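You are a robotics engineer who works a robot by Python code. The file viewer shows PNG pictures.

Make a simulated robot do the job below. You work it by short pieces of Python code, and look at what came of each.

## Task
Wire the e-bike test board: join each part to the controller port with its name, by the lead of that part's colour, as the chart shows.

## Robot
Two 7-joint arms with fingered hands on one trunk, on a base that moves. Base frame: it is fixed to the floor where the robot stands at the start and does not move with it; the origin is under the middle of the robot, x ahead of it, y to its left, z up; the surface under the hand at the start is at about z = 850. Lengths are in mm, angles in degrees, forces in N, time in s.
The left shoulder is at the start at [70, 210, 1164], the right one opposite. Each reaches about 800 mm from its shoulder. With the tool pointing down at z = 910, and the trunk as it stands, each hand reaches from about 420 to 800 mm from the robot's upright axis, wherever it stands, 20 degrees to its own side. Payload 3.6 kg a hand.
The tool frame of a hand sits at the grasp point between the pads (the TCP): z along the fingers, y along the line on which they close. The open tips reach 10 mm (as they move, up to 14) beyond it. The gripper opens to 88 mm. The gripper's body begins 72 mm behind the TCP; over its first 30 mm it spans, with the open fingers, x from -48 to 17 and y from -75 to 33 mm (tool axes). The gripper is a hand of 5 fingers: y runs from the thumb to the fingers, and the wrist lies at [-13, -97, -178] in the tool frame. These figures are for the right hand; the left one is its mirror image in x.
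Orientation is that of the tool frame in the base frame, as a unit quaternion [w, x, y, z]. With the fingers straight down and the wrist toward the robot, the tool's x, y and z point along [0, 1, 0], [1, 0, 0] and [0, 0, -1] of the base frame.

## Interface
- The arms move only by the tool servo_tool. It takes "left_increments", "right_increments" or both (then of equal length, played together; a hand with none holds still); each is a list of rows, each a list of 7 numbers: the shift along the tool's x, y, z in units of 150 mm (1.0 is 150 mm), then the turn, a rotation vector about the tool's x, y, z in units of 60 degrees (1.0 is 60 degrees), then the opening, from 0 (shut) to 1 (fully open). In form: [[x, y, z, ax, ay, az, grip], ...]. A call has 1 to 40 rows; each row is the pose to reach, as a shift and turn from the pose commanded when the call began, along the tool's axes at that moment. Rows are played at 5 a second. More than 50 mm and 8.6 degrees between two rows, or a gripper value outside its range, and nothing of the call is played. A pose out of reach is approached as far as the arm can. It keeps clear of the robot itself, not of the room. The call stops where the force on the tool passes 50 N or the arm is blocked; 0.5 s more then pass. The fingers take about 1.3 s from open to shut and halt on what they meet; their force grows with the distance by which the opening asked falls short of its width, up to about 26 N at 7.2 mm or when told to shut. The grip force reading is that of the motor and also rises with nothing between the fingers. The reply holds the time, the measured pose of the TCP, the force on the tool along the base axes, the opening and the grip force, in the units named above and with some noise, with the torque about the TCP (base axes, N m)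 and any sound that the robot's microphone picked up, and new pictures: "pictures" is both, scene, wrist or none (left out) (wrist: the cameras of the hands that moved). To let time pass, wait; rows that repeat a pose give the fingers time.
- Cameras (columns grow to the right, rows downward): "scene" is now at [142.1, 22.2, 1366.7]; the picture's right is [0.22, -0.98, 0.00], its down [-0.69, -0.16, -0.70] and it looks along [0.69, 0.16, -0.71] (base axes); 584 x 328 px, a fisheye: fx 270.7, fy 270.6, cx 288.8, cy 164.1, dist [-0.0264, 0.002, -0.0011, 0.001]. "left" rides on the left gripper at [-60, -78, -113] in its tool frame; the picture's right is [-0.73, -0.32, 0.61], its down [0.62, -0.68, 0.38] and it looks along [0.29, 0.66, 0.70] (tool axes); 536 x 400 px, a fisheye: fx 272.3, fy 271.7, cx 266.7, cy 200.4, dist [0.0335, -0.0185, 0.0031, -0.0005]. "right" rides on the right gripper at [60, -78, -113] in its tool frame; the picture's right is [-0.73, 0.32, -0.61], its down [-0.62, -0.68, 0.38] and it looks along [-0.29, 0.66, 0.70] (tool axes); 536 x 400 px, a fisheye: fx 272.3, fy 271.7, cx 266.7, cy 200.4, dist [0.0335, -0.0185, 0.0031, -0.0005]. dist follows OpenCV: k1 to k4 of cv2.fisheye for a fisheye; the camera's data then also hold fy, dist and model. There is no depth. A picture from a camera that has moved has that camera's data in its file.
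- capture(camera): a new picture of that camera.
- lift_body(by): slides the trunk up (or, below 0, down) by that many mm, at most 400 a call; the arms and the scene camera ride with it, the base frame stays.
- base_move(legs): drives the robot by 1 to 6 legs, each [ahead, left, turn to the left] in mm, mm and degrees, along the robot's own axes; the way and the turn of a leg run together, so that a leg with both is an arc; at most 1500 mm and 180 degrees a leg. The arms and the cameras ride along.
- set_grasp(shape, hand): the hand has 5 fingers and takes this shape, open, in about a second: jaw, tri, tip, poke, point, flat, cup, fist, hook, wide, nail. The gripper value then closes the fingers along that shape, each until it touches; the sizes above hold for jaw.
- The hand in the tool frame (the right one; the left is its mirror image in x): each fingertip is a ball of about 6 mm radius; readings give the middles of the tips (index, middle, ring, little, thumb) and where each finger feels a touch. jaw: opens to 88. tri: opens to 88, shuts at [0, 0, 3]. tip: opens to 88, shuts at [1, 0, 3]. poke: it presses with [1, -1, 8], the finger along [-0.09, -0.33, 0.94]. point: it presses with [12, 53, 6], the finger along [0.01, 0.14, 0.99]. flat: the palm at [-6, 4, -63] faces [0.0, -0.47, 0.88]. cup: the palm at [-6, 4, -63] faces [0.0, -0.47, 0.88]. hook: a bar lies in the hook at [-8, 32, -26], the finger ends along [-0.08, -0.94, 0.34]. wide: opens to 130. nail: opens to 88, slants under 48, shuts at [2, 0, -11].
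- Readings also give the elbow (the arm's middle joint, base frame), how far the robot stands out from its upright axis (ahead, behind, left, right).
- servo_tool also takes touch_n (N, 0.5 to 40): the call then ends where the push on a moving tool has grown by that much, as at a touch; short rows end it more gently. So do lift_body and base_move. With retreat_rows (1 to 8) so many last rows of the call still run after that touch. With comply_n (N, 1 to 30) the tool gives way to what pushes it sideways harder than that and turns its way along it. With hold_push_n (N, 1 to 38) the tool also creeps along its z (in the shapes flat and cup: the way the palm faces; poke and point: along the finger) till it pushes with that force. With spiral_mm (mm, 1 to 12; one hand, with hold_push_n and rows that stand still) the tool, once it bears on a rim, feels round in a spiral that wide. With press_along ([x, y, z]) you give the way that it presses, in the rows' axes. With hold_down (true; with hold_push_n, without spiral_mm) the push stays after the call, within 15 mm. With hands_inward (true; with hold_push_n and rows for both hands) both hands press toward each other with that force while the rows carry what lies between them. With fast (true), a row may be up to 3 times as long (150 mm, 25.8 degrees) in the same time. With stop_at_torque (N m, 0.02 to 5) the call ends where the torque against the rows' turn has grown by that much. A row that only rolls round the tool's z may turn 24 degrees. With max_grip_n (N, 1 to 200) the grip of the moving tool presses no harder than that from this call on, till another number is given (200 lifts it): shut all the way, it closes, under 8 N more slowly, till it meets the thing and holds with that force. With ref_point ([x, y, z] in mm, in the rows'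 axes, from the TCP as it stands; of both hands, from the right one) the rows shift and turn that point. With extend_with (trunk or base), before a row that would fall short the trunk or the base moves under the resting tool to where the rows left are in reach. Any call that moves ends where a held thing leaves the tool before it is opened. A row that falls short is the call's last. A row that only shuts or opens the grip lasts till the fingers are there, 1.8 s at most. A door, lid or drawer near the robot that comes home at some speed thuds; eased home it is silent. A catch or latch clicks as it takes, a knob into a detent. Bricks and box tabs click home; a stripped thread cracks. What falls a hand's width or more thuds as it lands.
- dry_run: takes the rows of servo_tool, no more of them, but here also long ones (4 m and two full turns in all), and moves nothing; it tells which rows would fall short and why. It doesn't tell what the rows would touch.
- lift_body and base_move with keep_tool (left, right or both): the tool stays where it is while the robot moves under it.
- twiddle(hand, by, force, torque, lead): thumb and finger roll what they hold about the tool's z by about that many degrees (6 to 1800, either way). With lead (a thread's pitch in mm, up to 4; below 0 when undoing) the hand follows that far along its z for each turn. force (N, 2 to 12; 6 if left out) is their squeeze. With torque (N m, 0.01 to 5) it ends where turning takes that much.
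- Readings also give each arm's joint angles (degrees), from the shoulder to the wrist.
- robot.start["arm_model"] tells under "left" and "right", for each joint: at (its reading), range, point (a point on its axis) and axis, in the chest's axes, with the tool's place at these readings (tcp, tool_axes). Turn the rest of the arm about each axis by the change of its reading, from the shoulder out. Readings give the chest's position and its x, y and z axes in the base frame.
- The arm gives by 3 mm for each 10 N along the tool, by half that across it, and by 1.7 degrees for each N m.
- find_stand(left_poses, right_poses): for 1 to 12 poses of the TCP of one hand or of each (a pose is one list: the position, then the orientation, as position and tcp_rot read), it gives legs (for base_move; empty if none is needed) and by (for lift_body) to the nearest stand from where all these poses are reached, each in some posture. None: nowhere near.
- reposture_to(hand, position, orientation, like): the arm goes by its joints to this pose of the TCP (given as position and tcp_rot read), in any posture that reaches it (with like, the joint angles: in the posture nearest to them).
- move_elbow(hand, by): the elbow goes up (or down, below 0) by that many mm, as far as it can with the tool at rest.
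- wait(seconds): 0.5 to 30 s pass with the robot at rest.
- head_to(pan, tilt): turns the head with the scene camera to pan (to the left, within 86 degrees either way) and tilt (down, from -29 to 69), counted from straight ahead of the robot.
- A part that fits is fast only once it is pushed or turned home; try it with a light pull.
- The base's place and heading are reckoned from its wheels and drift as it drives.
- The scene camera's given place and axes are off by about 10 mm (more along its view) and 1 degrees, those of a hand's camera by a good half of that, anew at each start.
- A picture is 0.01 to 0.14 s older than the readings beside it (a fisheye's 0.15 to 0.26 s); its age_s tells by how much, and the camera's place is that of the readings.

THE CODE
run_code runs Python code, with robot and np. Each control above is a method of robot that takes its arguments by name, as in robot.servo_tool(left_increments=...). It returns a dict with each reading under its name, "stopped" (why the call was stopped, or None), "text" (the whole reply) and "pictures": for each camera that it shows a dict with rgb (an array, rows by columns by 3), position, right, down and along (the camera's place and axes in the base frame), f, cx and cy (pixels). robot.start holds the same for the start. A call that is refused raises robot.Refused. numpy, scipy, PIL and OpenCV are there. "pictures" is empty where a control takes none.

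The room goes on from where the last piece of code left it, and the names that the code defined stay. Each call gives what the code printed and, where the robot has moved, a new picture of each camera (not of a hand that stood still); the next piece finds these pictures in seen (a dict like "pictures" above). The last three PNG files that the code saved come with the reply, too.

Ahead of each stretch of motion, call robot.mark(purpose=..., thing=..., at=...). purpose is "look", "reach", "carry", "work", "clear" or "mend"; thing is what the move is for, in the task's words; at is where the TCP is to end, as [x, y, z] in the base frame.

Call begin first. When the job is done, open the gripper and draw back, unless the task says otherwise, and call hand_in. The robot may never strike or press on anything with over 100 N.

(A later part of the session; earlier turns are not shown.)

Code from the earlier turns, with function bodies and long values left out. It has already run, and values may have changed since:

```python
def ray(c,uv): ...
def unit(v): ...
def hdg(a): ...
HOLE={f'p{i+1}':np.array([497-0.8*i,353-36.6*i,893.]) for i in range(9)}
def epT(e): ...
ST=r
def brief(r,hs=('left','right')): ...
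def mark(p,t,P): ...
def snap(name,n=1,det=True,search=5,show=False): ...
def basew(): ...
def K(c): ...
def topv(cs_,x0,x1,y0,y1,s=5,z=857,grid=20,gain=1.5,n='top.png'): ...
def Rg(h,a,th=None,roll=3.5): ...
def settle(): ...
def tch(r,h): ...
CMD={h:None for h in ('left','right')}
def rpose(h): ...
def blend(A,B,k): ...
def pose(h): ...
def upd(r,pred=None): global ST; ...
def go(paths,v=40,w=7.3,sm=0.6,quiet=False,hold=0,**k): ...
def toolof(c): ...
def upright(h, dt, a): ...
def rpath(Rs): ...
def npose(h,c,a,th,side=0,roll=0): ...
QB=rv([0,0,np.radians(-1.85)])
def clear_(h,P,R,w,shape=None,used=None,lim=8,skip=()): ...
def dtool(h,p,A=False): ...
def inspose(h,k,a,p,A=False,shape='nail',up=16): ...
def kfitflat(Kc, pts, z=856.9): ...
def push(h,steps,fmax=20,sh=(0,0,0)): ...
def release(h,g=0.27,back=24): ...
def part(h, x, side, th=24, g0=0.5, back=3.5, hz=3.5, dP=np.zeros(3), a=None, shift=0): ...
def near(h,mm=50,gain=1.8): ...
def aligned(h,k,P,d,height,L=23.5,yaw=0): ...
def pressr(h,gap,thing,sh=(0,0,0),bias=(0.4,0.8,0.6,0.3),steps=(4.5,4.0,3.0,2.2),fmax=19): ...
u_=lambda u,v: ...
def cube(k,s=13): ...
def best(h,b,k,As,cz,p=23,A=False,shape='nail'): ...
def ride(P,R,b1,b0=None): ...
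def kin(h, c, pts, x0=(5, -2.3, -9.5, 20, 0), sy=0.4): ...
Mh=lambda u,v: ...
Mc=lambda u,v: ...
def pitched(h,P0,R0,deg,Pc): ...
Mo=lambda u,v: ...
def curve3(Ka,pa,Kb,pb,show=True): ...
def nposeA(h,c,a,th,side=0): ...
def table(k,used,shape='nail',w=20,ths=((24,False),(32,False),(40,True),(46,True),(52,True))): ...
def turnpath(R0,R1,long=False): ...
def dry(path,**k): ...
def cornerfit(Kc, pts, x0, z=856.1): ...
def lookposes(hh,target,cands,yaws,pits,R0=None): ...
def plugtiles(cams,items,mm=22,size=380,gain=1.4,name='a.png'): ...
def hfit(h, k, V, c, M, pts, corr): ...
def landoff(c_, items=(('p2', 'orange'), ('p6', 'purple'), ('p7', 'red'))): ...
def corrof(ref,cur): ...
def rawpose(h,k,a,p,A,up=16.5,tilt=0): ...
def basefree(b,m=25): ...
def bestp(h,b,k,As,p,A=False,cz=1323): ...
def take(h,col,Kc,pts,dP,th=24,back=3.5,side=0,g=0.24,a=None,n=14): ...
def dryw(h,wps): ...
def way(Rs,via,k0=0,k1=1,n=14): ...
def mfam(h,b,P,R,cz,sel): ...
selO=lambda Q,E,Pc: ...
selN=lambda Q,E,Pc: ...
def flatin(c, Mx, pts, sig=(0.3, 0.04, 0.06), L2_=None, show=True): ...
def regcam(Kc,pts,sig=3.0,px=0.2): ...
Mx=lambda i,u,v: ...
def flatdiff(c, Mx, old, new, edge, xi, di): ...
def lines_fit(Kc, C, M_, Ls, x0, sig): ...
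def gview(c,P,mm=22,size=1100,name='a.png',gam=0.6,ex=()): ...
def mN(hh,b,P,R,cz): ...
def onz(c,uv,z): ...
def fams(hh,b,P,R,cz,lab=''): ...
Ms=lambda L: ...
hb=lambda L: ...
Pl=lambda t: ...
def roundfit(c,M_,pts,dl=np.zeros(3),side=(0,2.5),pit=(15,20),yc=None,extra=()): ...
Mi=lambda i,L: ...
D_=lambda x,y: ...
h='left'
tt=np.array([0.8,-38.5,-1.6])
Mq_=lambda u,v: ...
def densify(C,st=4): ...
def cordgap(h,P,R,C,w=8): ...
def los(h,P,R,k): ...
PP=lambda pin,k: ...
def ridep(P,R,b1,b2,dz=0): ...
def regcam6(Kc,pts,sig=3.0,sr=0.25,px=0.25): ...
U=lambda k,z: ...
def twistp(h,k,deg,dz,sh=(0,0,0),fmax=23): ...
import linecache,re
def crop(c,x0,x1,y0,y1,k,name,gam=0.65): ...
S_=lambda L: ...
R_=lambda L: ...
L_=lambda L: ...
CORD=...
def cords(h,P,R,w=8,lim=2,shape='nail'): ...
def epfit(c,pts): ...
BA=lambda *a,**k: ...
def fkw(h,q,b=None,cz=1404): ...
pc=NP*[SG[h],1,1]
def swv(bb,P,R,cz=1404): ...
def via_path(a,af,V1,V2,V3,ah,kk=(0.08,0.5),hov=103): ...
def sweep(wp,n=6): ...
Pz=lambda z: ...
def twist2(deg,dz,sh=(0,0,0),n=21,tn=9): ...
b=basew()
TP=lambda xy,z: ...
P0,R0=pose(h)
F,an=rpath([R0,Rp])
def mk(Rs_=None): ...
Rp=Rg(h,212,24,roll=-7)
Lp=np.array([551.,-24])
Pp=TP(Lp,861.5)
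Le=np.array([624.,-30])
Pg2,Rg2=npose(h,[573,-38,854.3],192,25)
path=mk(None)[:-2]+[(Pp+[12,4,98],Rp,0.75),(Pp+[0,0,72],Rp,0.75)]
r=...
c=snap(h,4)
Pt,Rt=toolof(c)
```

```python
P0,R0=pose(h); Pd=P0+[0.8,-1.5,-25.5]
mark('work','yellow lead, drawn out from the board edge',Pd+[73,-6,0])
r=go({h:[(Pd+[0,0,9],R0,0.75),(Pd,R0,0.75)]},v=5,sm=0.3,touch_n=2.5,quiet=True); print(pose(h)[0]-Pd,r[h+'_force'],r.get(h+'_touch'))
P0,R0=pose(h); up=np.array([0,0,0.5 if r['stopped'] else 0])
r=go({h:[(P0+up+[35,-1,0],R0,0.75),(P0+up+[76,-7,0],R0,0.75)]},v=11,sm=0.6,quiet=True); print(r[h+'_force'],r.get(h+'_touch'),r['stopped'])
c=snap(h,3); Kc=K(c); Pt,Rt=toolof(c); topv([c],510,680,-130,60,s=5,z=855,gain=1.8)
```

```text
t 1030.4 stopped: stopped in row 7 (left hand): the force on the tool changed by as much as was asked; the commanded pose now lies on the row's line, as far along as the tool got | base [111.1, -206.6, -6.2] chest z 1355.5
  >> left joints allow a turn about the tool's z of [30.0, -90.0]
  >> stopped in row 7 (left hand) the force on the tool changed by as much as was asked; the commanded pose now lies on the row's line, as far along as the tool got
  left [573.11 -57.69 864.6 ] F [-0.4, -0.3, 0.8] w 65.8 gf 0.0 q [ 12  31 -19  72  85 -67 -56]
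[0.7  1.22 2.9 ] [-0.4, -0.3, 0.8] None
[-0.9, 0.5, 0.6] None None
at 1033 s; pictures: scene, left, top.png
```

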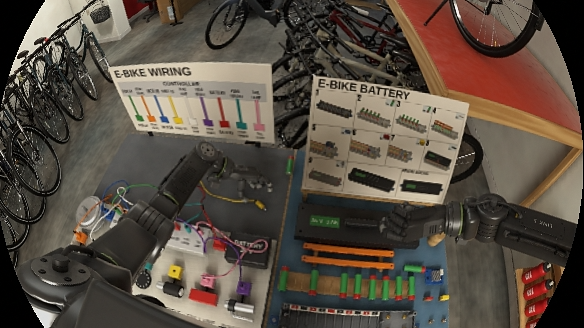

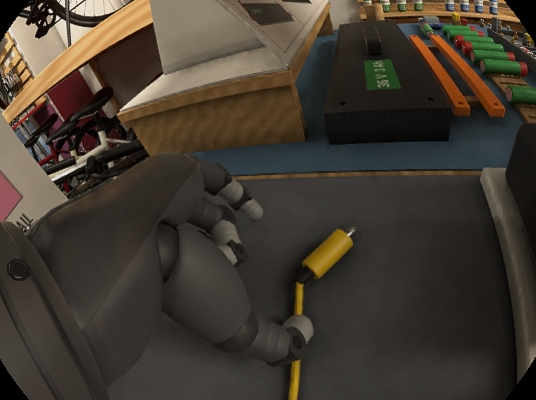

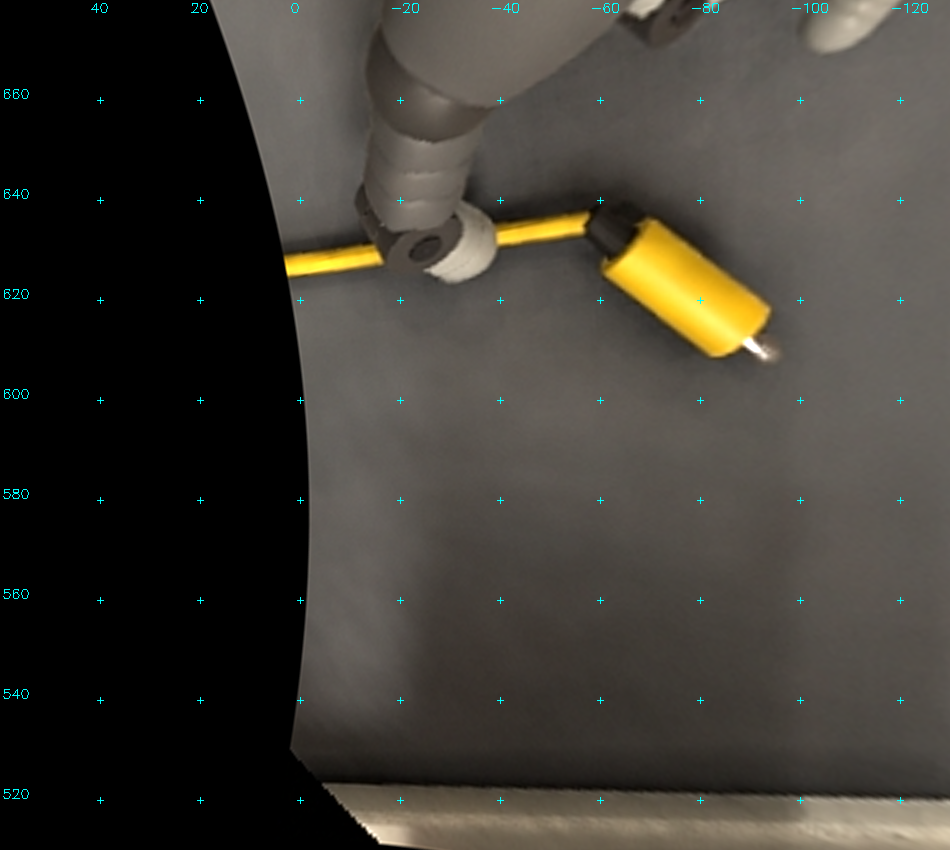

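```python
x,s1=kfitflat(Kc,[(23.8,np.array([354.5,229.])),(14,np.array([345.,236.5])),(-14,np.array([311.5,270.])),(-22,np.array([300.5,280.]))]); print(x,s1)
P0,R0=pose(h); dP=P0-Pt
Pg,Rg_=npose(h,np.r_[x[:2]+0.7*dP[:2],854.3]-3.5*hdg(x[3]),x[3],26); F,an=rpath([R0,Rg_])
path=[(P0+[0,0,8],R0,0.75),(P0+[-4,-2,20],F(0.2),0.65),((P0+Pg)/2+[0,0,26],F(0.65),0.4),(Pg+[0,0,20],Rg_,0.24)]
print(dry({h:path+[(Pg,Rg_,0.24)]},v=11))
mark('reach','yellow lead plug',Pg)
r=go({h:path},v=11)
c,Kc,dP,M_=near(h)
```

```text
[621.56 -74.86 856.8  232.56] 0.9580623003395814
(True, 'every row is in reach')
t 1035.1 stopped: None | base [111.1, -206.6, -6.2] chest z 1355.6
  >> left joints allow a turn about the tool's z of [40.0, -150.0]
  left [624.9  -75.98 863.53] F [0.1, -1.1, -0.6] w 21.2 gf 0.2 q [ 16  28 -21  71  73 -57 -31]
pinch [623.62 -72.36 874.26] dP [ 1.55 -0.56  0.02]
at 1035 s; pictures: scene, left, fit.png
```

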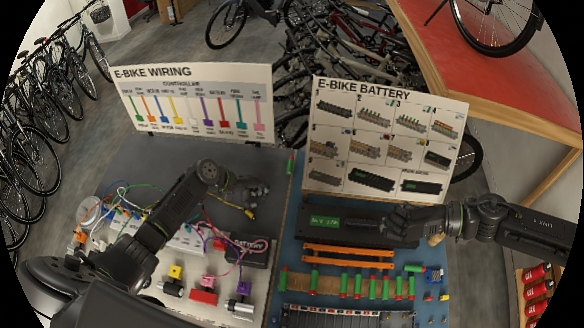

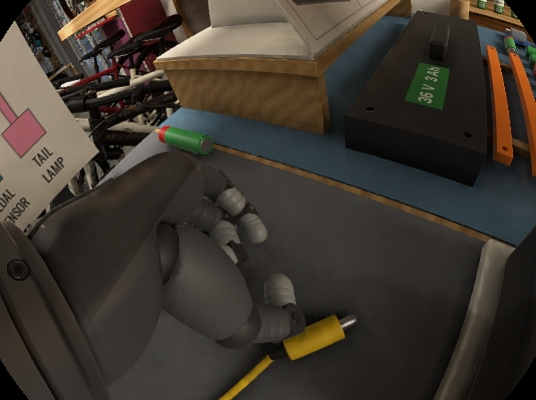

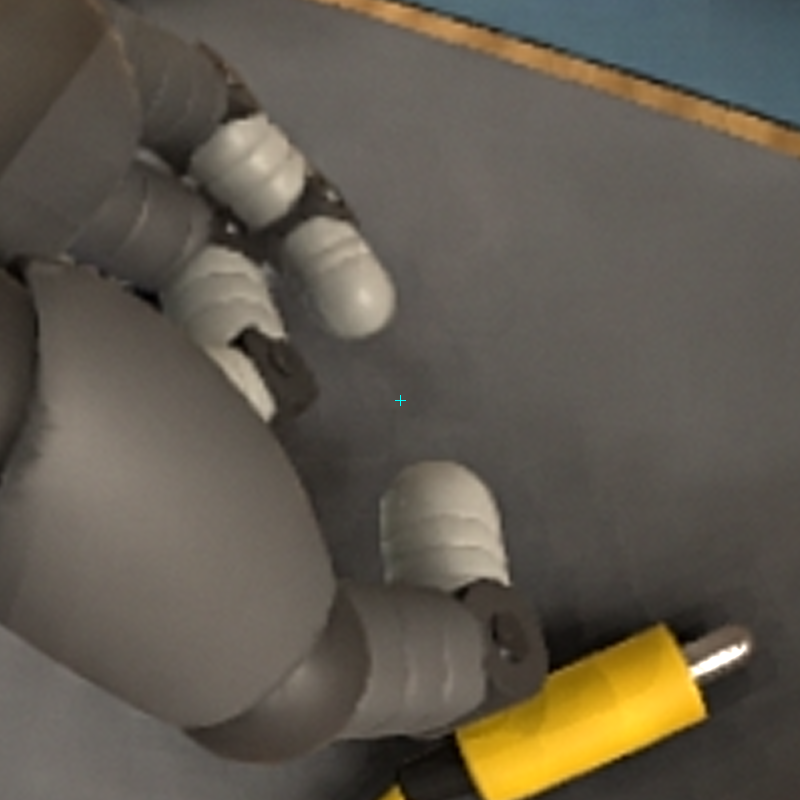

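```python
r=settle(); c=snap(h,3); Kc=K(c); Pt,Rt=toolof(c); dP=pose(h)[0]-Pt
Xc=onz(Kc,np.array([315.,337.]),856.8)[0]; M_=gview(c,Xc,mm=36,size=900,gam=0.8); print(Xc)
P,R=npose(h,np.r_[Xc[:2],854.3]-3.5*hdg(236),236,26); print(clear_(h,P,R,21,lim=25),cords(h,P,R,w=21,lim=25))
```

```text
[587.27 -51.13 856.8 ]
[(-2.4, 'mat', 'th1')] pink:cam5 red2:wrist23
at 1036 s; pictures: scene, a.png
```

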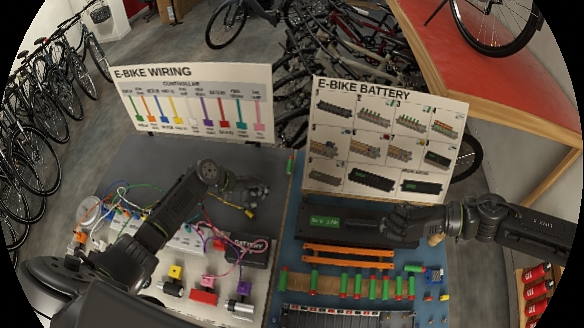

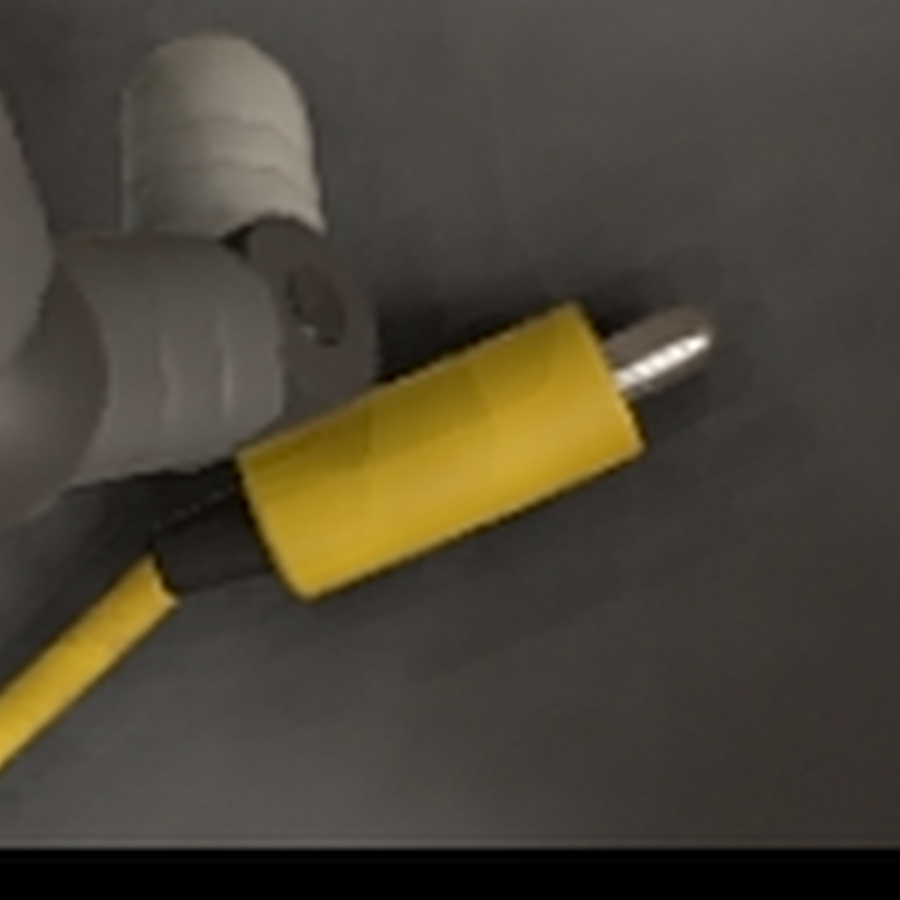

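```python
pts=[(23.8,M_(720,322)),(14,M_(610,375)),(-14,M_(270,527)),(-22,M_(163,570))]
x,s1=kfitflat(Kc,pts); print(x,s1); P0,R0=pose(h)
Pg,Rg_=npose(h,np.r_[x[:2]+0.7*dP[:2],854.3]-3.5*hdg(x[3]),x[3],26)
mark('reach','yellow lead plug',Pg)
r=go({h:[(P0*0.7+0.3*Pg+[0,0,12],R0,0.24),(Pg*0.85+0.15*P0+[0,0,21],Rg_,0.24),(Pg+[0,0,17],Rg_,0.24)]},v=10,quiet=True)
c,Kc,dP,M_=near(h)
```

```text
[587.83 -50.29 856.8  232.83] 1.0146157971352594
pinch [588.99 -47.59 871.7 ] dP [ 1.89 -0.35 -0.6 ]
at 1037 s; pictures: scene, left, fit.png
```

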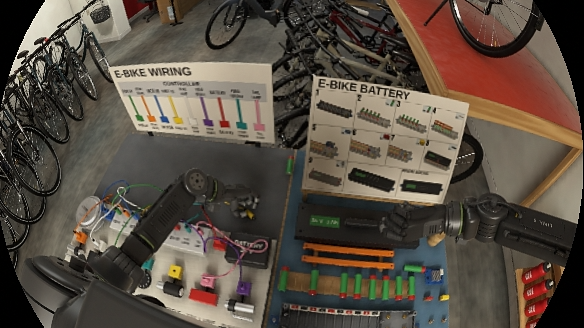

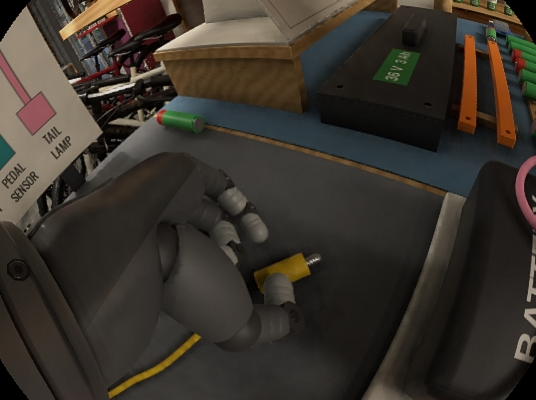

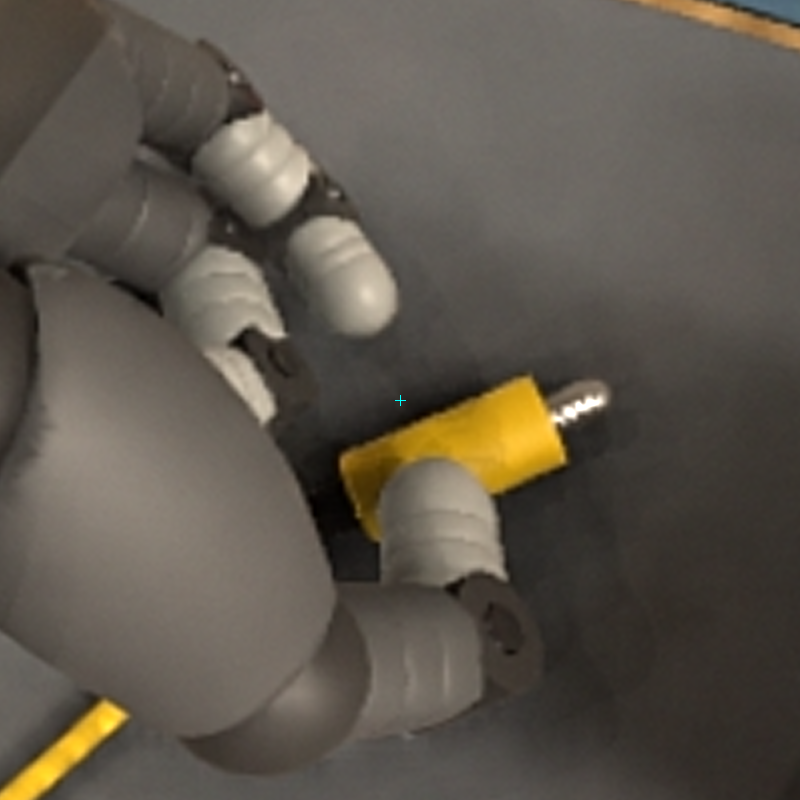

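```python
xi,di=take(h,'yellow',Kc,[(23.8,M_(613,391)),(14,M_(549,418)),(-14,M_(356,498))],dP,th=26,back=3.5,side=0,g=0.24,n=16)
```

```text
[584.67 -47.93 856.8  231.58] 0.99
t 1039.2 stopped: stopped in row 5 (left hand): the force on the tool changed by as much as was asked; the commanded pose now lies on the row's line, as far along as the tool got | base [111.1, -206.6, -6.2] chest z 1355.5
  >> left_touch [None, [10.3, 2.8, -20.3], None, None, None]
  >> left joints allow a turn about the tool's z of [50.0, -80.0]
  >> stopped in row 5 (left hand) the force on the tool changed by as much as was asked; the commanded pose now lies on the row's line, as far along as the tool got
  left [588.59 -49.27 847.7 ] F [0.3, 0.3, 0.8] w 21.1 gf 0.1 q [  9  31 -18  75  77 -56 -35]
pinch z 858.5 [0.3, 0.3, 0.8] [None, [10.3, 2.8, -20.3], None, None, None]
   w 9.6 gf 7.4 tips [-3.9, 8.0, -11.1] [-2.4, -12.0, -12.5] touch [[-3.3, 5.5, -10.8], None, None, None, [-2.7, -8.0, -12.0]]
   F [0.4, 0.6, 0.8] None [587.4  -49.68 844.6 ] t 1040.8
  xi [-4.29 -1.05 -8.38 25.94 -6.61] out 1.6 along 2.3 w 7.8 touch [[-2.4, 5.7, -10.2], [-2.7, -7.8, -12.1]]
at 1041 s; pictures: scene, left, fit.png
```

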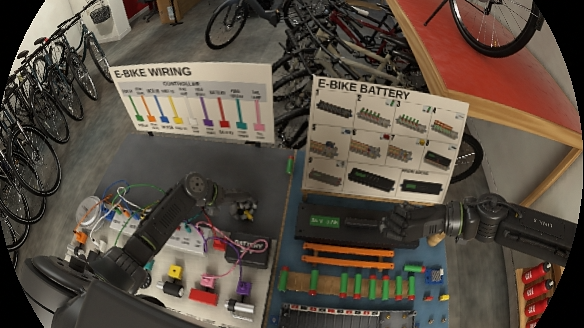

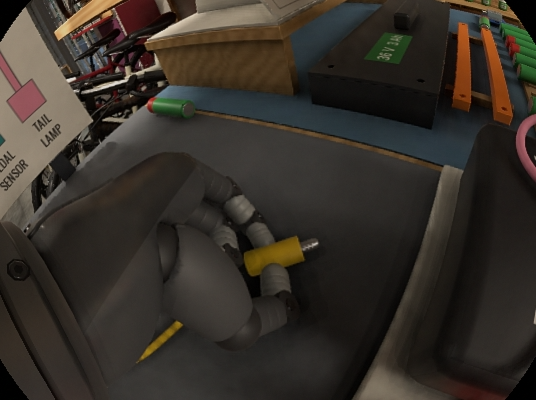

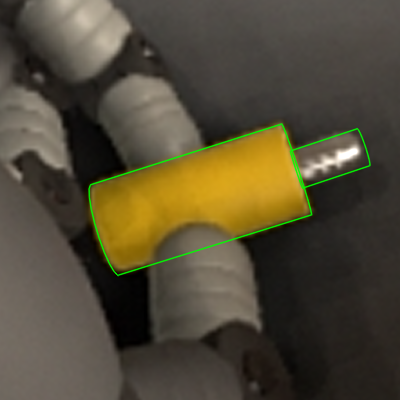

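```python
P0,R0=pose(h); pin0=P0+R0@pc; b=basew()
for a in (-20,-10,5): fams(h,b,*inspose(h,'yellow',a,27,up=17),1355,'ys %d'%a)
def ypath(av,aw,af,thv=26):
    Rv=upright(h,dtool(h,thv),av); Rw=upright(h,dtool(h,26),aw); Rs=upright(h,dtool(h,27),af); F1,_=rpath([R0,Rv]); F2,_=rpath([Rv,Rw]); F3,_=rpath([Rw,Rs])
    W=[(pin0+[2,0,18],R0),([625,-40,915],F1(0.08)),([690,5,965],F1(0.45)),([742,80,1005],F1(0.85)),([750,160,1022],Rv),([705,222,1032],F2(0.4)),([620,200,1035],F2(0.8)),([520,155,1030],Rw),([430,125,1005],F3(0.7)),([381,117,965],Rs),([373,115.5,936],Rs),([372,115,901],Rs)]
    return [(np.array(p,float)-R@pc,R) for p,R in W]
for av,aw,af in ((30,20,-10),(10,0,-10),(40,40,-10),(40,40,10),(-10,-20,-15),(50,60,5),(20,40,-5)):
    print(av,aw,af,dryw(h,ypath(av,aw,af))[:170].replace('left hand would fall short',''))
sweep(ypath(20,10,-10))
```

```text
ys -20 | out+ m28 [-24, 80, -56, 93, 29, 53, -70] | out- m21 [7, 81, -91, 93, -143, -56, 104] | in+ m13 [156, 100, 124, 93, 29, 53, -70] | in- m12 [156, 100, 124, 93, -151, -53, 110]
ys -10 | out+ m30 [-31, 79, -51, 97, 42, 51, -79] | out- m26 [-31, 79, -51, 97, -138, -51, 101] | in+ m17 [149, 101, 129, 97, 42, 51, -79] | in- m17 [149, 101, 129, 97, -138, -51, 101]
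ys 5 | out+ m27 [-32, 77, -54, 103, 64, 53, -94] | out- m27 [-32, 77, -54, 103, -116, -53, 86] | in+ m21 [148, 103, 126, 103, 64, 53, -94] | in- m21 [148, 103, 126, 103, -116, -53, 86]
30 20 -10 every row is in reach
10 0 -10 every row is in reach
40 40 -10 every row is in reach
40 40 10 every row is in reach
-10 -20 -15 : row 11, 12 (row 11: joint 6, 7 at its end (1 is at the shoulder); short by 12.0 mm and 1.0 degrees; another posture of the arm reaches the las
50 60 5 every row is in reach
20 40 -5 every row is in reach
[625. -40. 915.] set()
[690.   5. 965.] set()
[ 742.   80. 1005.] set()
[ 750.  160. 1022.] set()
[ 705.  222. 1032.] set()
[ 620.  200. 1035.] set()
[ 520.  155. 1030.] set()
[ 430.  125. 1005.] set()
[381. 117. 965.] set()
[373. 116. 936.] set()
[372. 115. 901.] set()
at 1041 s; pictures: scene
```

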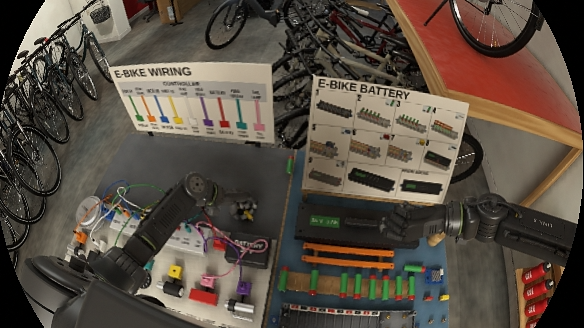

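```python
wp=ypath(30,20,-10); pathA=[(P,R,0) for P,R in wp[:6]]; print(dry({h:pathA},v=20))
mark('carry','yellow lead to throttle socket',wp[-1][0])
r=go({h:pathA},v=20); tch(r,h)
cs=snap('scene',10); MS=crop(cs,70,290,140,300,6,'s.png')
```

```text
(True, 'every row is in reach')
t 1047.9 stopped: None | base [111.1, -206.6, -6.2] chest z 1355.0
  >> left_touch [[-3.6, 5.1, -10.0], None, None, None, [-2.6, -8.0, -10.7]]
  >> left joints allow a turn about the tool's z of [10.0, -170.0]
  left [ 715.5   225.31 1029.57] F [-1.2, -0.4, -0.9] w 6.9 gf 7.0 q [  5  72 -30  86  41   5 -44]
   w 6.9 gf 7.0 tips [-4.2, 7.7, -10.4] [-2.5, -11.8, -12.0] touch [[-3.6, 5.1, -10.0], None, None, None, [-2.6, -8.0, -10.7]]
at 1048 s; pictures: scene, left, s.png
```

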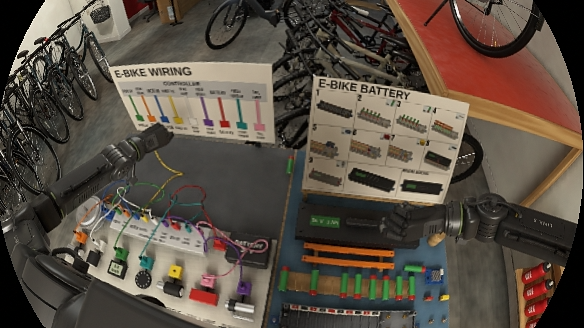

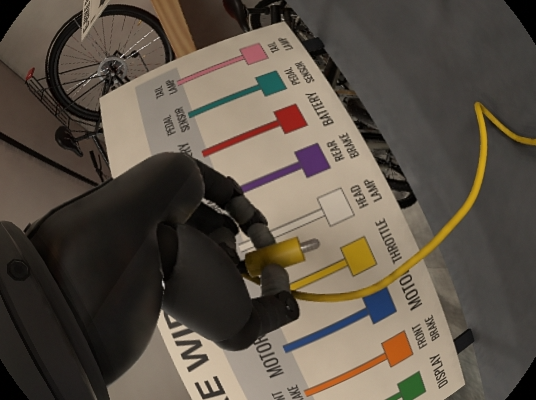

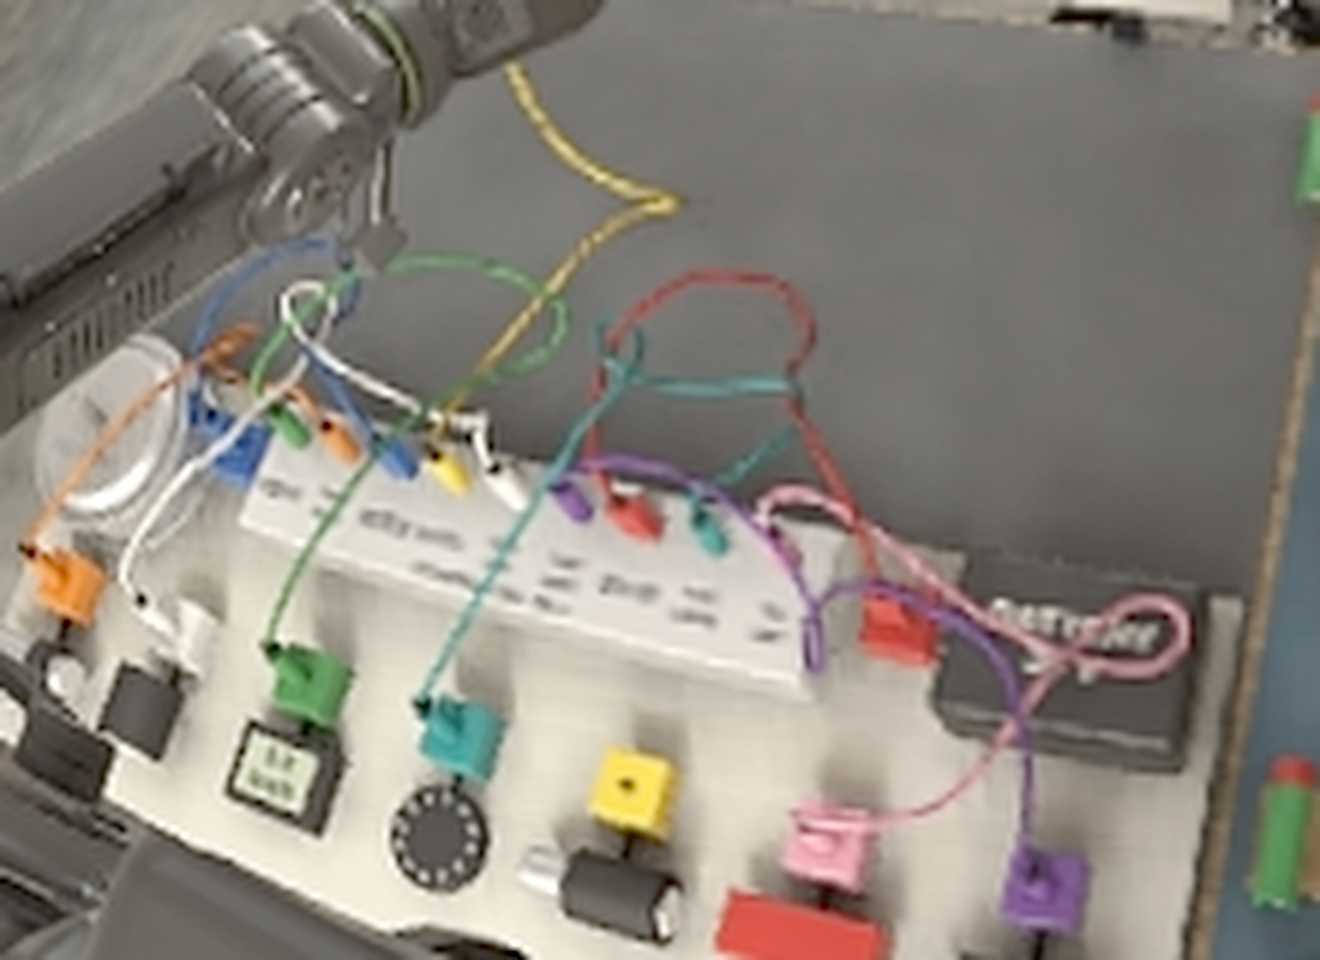

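```python
pathB=[(P,R,0) for P,R in wp[6:11]]
ok,t=dry({h:pathB+[(wp[11][0]-[0,0,4],wp[11][1],0)]},v=18); print(ok,t)
if ok:
    r=go({h:pathB},v=18); tch(r,h); print(ST['left_elbow'])
    c=snap(h,5); Kc=K(c); Pt,Rt=toolof(c)
    M_=gview(c,HOLE['yellow']+[0,0,30],mm=45,size=1100,ex=[HOLE['yellow']],gam=0.7)
    cs=snap('scene',10); MS=crop(cs,70,290,140,300,6,'s.png')
```

```text
True every row is in reach
t 1053.9 stopped: None | base [111.1, -206.6, -6.2] chest z 1353.8
  >> left_touch [[-2.6, 3.7, -9.7], None, None, None, [-2.7, -8.3, -11.0]]
  >> left joints allow a turn about the tool's z of [100.0, -160.0]
  left [383.12 112.35 933.91] F [-0.4, 0.3, -1.2] w 5.6 gf 7.6 q [-57  28  27 104 -52  56  -6]
   w 5.6 gf 7.6 tips [-2.8, 8.2, -10.0] [-2.5, -11.8, -12.0] touch [[-2.6, 3.7, -9.7], None, None, None, [-2.7, -8.3, -11.0]]
[11.7, 167.8, 1188.8]
at 1054 s; pictures: scene, left, a.png, s.png
```

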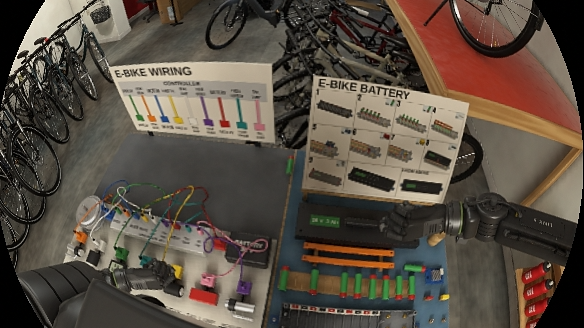

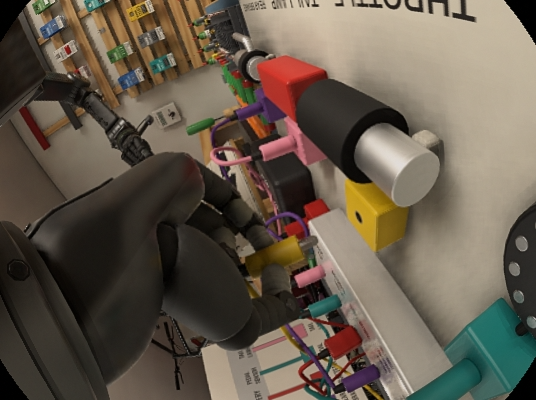

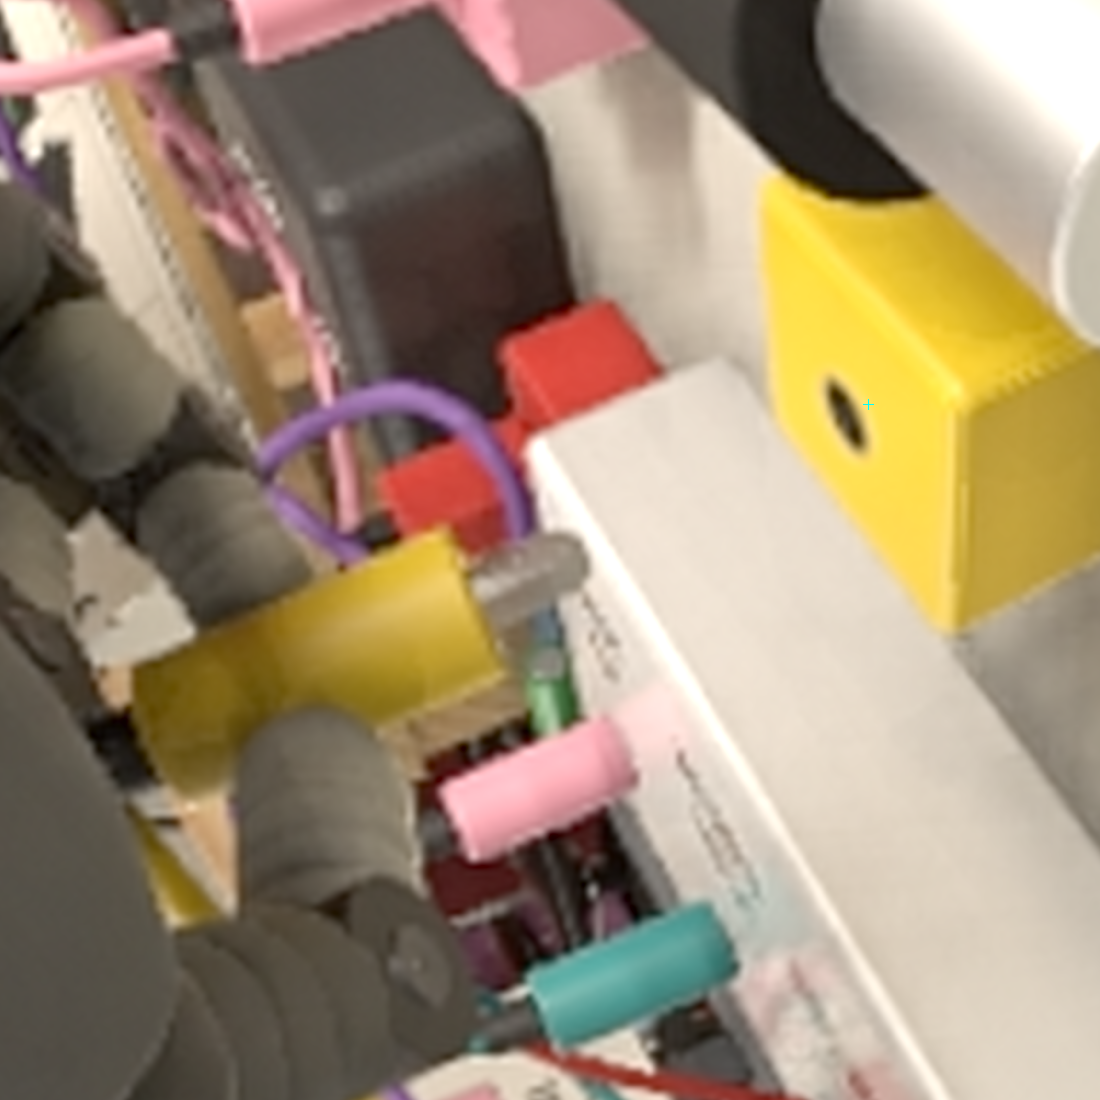

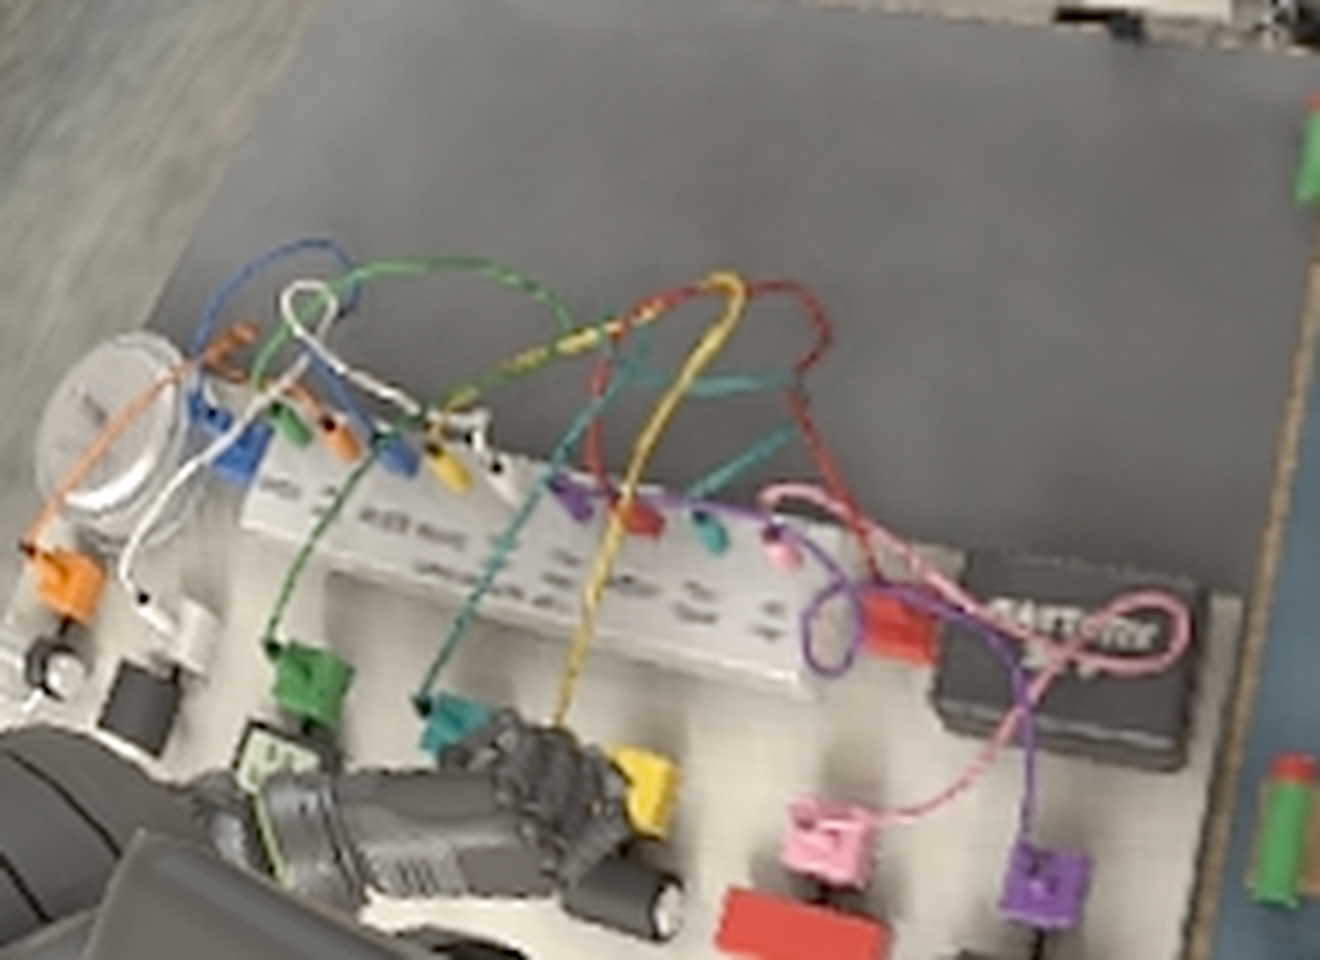

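```python
Ma=gview(c,HOLE['pink']+[0,0,16],mm=26,size=700,ex=[HOLE['pink']+[0,0,z] for z in (0,27.8)],name='b.png',gam=0.8)
Mb=gview(c,(HOLE['p6']+HOLE['p7'])/2+[-40,20,8],mm=62,size=1000,ex=[HOLE[k]+[0,0,z] for z in (0,27.8) for k in ('p6','teal')],name='c.png',gam=0.8)
Mp=gview(c,Pt+Rt@(xi[:3]+5*di),mm=24,size=1000,name='a.png',gam=0.7)
```

```text
at 1054 s; pictures: b.png, c.png, a.png
```

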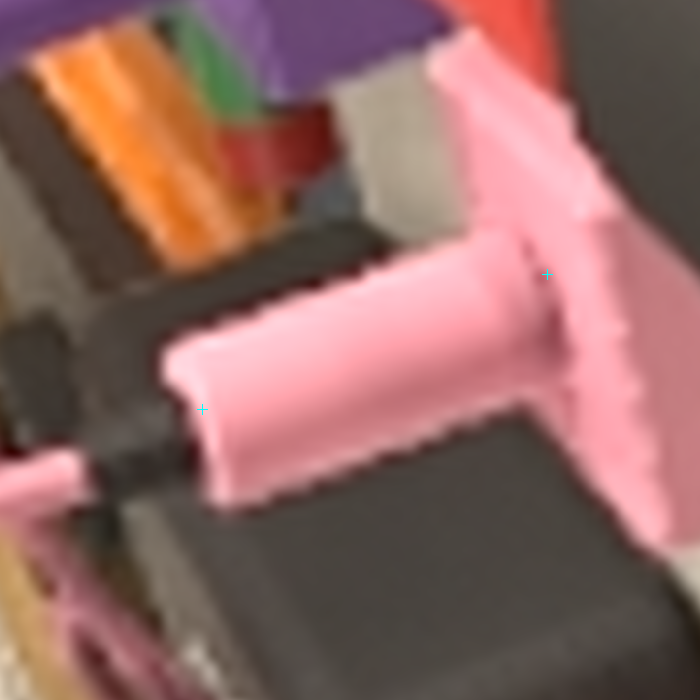

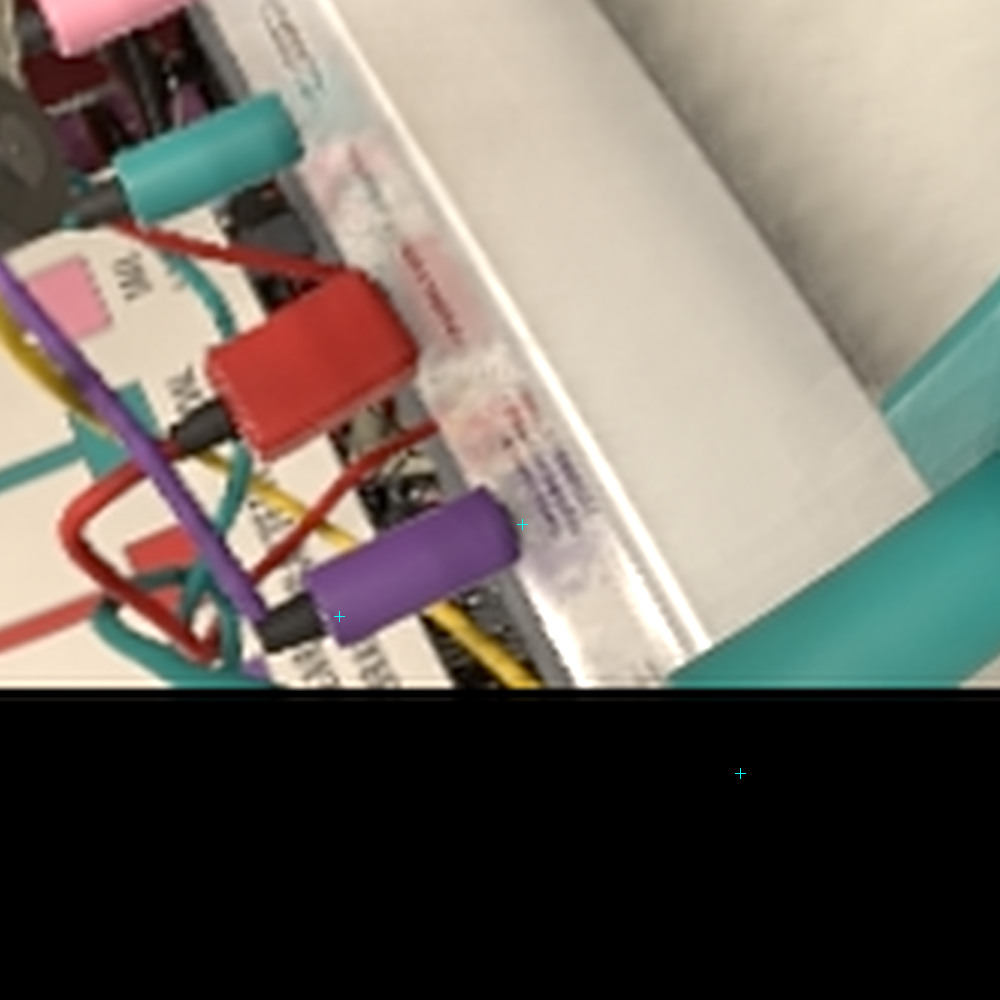

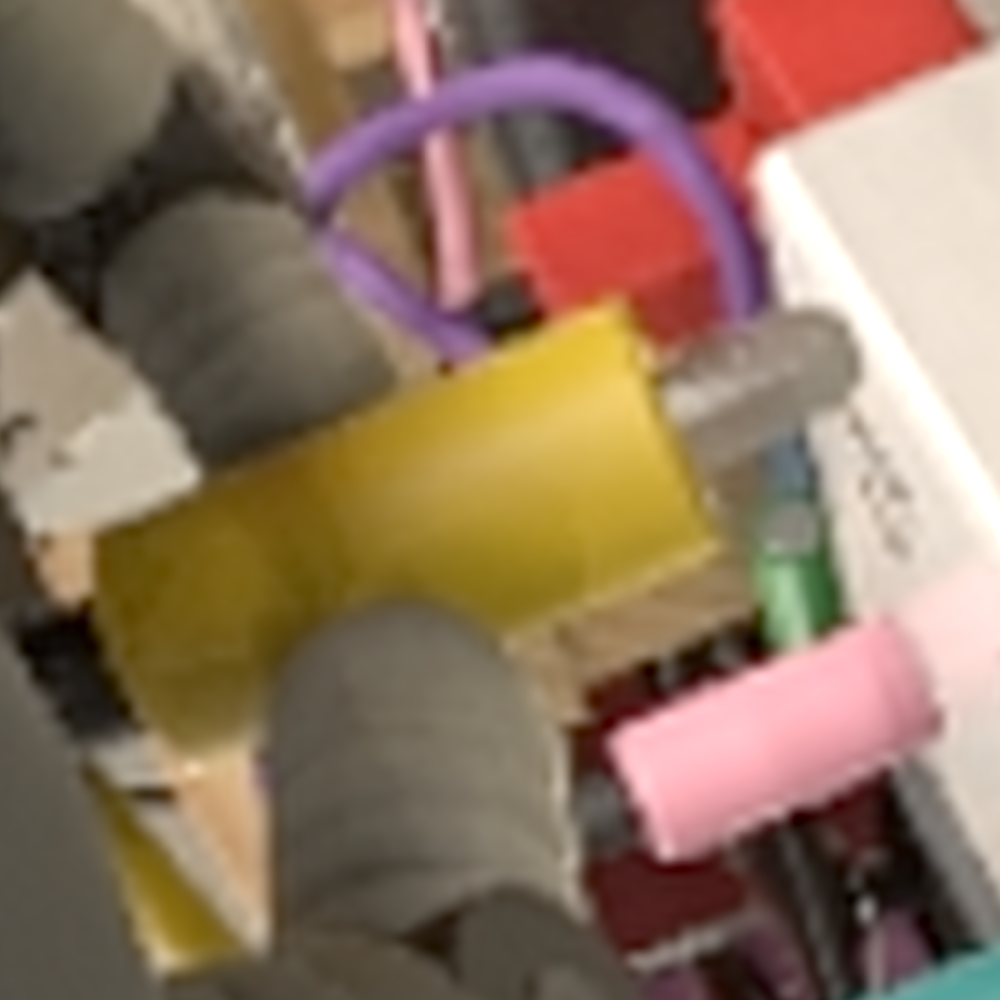

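```python
pts=[(U('yellow',0),M_(848,415)),(U('yellow',0),M_(848,415)),(U('p9',0),Mp(917,668)),(U('p9',27.8),Mp(637,803)),(U('p8',0),M_(720,935)),(U('p8',27.8),M_(547,1003)),(U('pink',0),Ma(535,305)),(U('pink',27.8),Ma(194,431)),(U('p6',0.3),Mb(502,523)),(U('p6',28),Mb(323,610))]
TF,Rr=regcam6(Kc,pts)
for sd in (-4,-2.5,-1):
    Pq,dq,xi,dt_=roundfit(c,Mp,[(24.2,(862,347)),(14,(670,424)),(-14,(137,650))],side=(sd,0.3),pit=(26,8))
    print('   pin',TF(Pq+24.2*dq)-HOLE['yellow'],'dir',Rr@dq,'off',pose(h)[0]-TF(Pt))
print(ray(Kc,M_(848,415))[0],Kc['position'])
tb=TF(Kc['position'])-Kc['position']
Mt=gview(c,HOLE['teal']-tb+[0,0,2],mm=26,size=800,ex=[HOLE['teal']-tb+[0,0,z] for z in (0,10)]+[HOLE['teal']-tb+QB@[i*15,j*15,-0.5] for i in (-1,1) for j in (-1,1)],name='b.png',gam=0.8)
```

```text
shift [-3.15  2.52 -1.33 -0.24 -0.03  0.04] sd [0.28 0.41 0.42] res [0.25 0.25 0.57 0.82 0.5  1.92 0.6  0.29 0.68 0.4 ]
xi [-4.28 -2.   -9.11] pitch 19.9 side -4.0 yc -2.1 res 1.2
   pin [-5.78  6.74 26.63] dir [-0.1   0.09 -0.99] off [ 4.49 -3.92 -1.26]
xi [-4.28 -1.9  -8.91] pitch 22.7 side -2.5 yc -2.1 res 1.1
   pin [-4.58  5.78 26.4 ] dir [-0.06  0.05 -1.  ] off [ 4.49 -3.92 -1.26]
xi [-4.33 -1.84 -8.78] pitch 25.5 side -1.0 yc -2.1 res 1.1
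   pin [-3.43  4.87 26.21] dir [-0.02  0.02 -1.  ] off [ 4.49 -3.92 -1.26]
[ 0.73 -0.6  -0.34] [265.39 203.32 936.58]
at 1054 s; pictures: b.png
```

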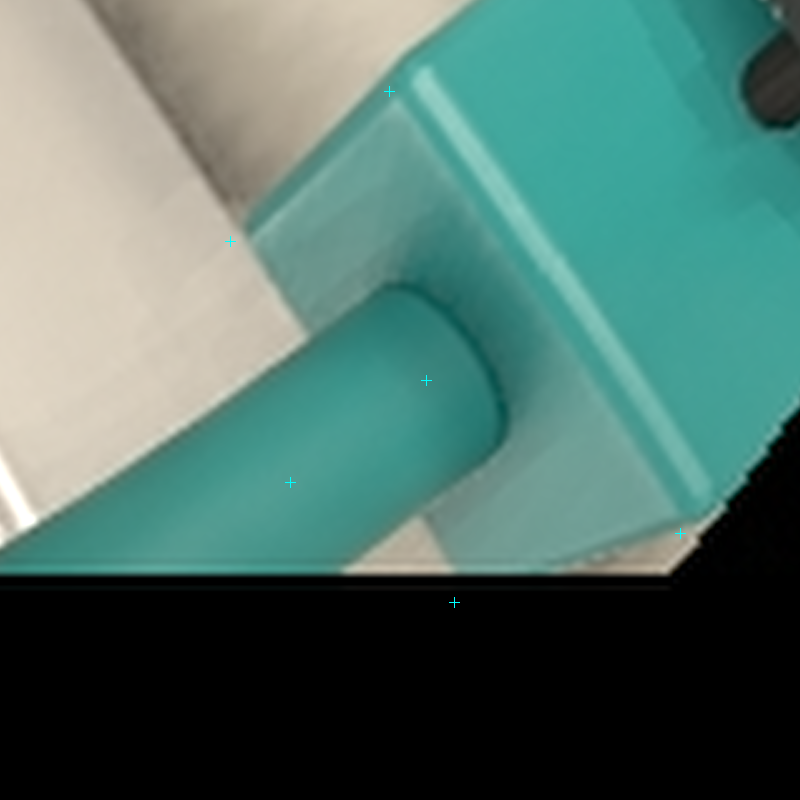

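```python
TF,Rr=regcam6(Kc,[p for i,p in enumerate(pts) if i!=5]+[(U('teal',0),Mt(437,370))])
Pq,dq,xi,dt_=roundfit(c,Mp,[(24.2,(862,347)),(14,(670,424)),(-14,(137,650))],side=(-3.2,0.3),pit=(26,8))
dE=TF(Pq+24.2*dq)-HOLE['yellow']; P0,R0=pose(h); offy=P0-TF(Pt); print('pin',dE,'off',offy)
Et=xi+24.2*dt_; tgt=P0+R0@Et-dE
dtu=unit(dt_+np.radians(1.0)*np.array([0.37,0,0.93]))
R=upright(h,dtu,-20); Pz=lambda z:tgt+[0,0,z]-R@Et
print(clear_(h,Pz(4)-offy,R,8,lim=12,skip=('Syellow',)),clear_(h,Pz(-5)-offy,R,8,lim=12,skip=('Syellow',)),los(h,Pz(-3)-offy,R,'yellow'))
path=[(Pz(13),R,0),(Pz(4),R,0)]; print(dry({h:path+[(Pz(-14),R,0)]},v=5))
mark('carry','yellow lead to throttle socket',Pz(4))
r=go({h:path},v=5,w=4,sm=0.3); tch(r,h)
c=snap(h,6); Kc=K(c); Pt,Rt=toolof(c)
Mp=gview(c,Pt+Rt@(xi+8*dt_),mm=25,size=1150,name='a.png',gam=0.75)
Mq_=gview(c,(HOLE['p9']+HOLE['p7'])/2+offy+[0,0,14],mm=75,size=1100,name='b.png',gam=0.8)
```

```text
shift [-2.73  2.72 -0.66 -0.08  0.12 -0.11] sd [0.28 0.32 0.33] res [0.14 0.14 0.92 0.47 0.55 0.4  0.25 0.54 0.16 0.32]
xi [-4.27 -1.94 -9.  ] pitch 21.4 side -3.2 yc -2.1 res 1.2
pin [-5.    6.21 26.68] off [ 4.31 -3.81 -1.4 ]
[] [(8.4, 'part_teal', 'cam'), (12.0, 'board', 'cam')] ([286, 224, 890], [(0.4, 'part_yellow'), (17.2, 'part_teal')])
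(True, 'every row is in reach')
t 1055.4 stopped: None | base [111.1, -206.6, -6.2] chest z 1353.8
  >> left_touch [[-3.8, 3.6, -10.1], None, None, None, [-1.6, -7.8, -11.9]]
  >> left joints allow a turn about the tool's z of [270.0, -200.0]
  left [385.61 106.45 912.38] F [1.0, 0.3, -0.2] w 5.6 gf 7.3 q [-49  31  22  92 -50  69 -14]
   w 5.6 gf 7.3 tips [-2.8, 8.2, -10.0] [-2.5, -11.8, -12.0] touch [[-3.8, 3.6, -10.1], None, None, None, [-1.6, -7.8, -11.9]]
at 1055 s; pictures: scene, left, a.png, b.png
```

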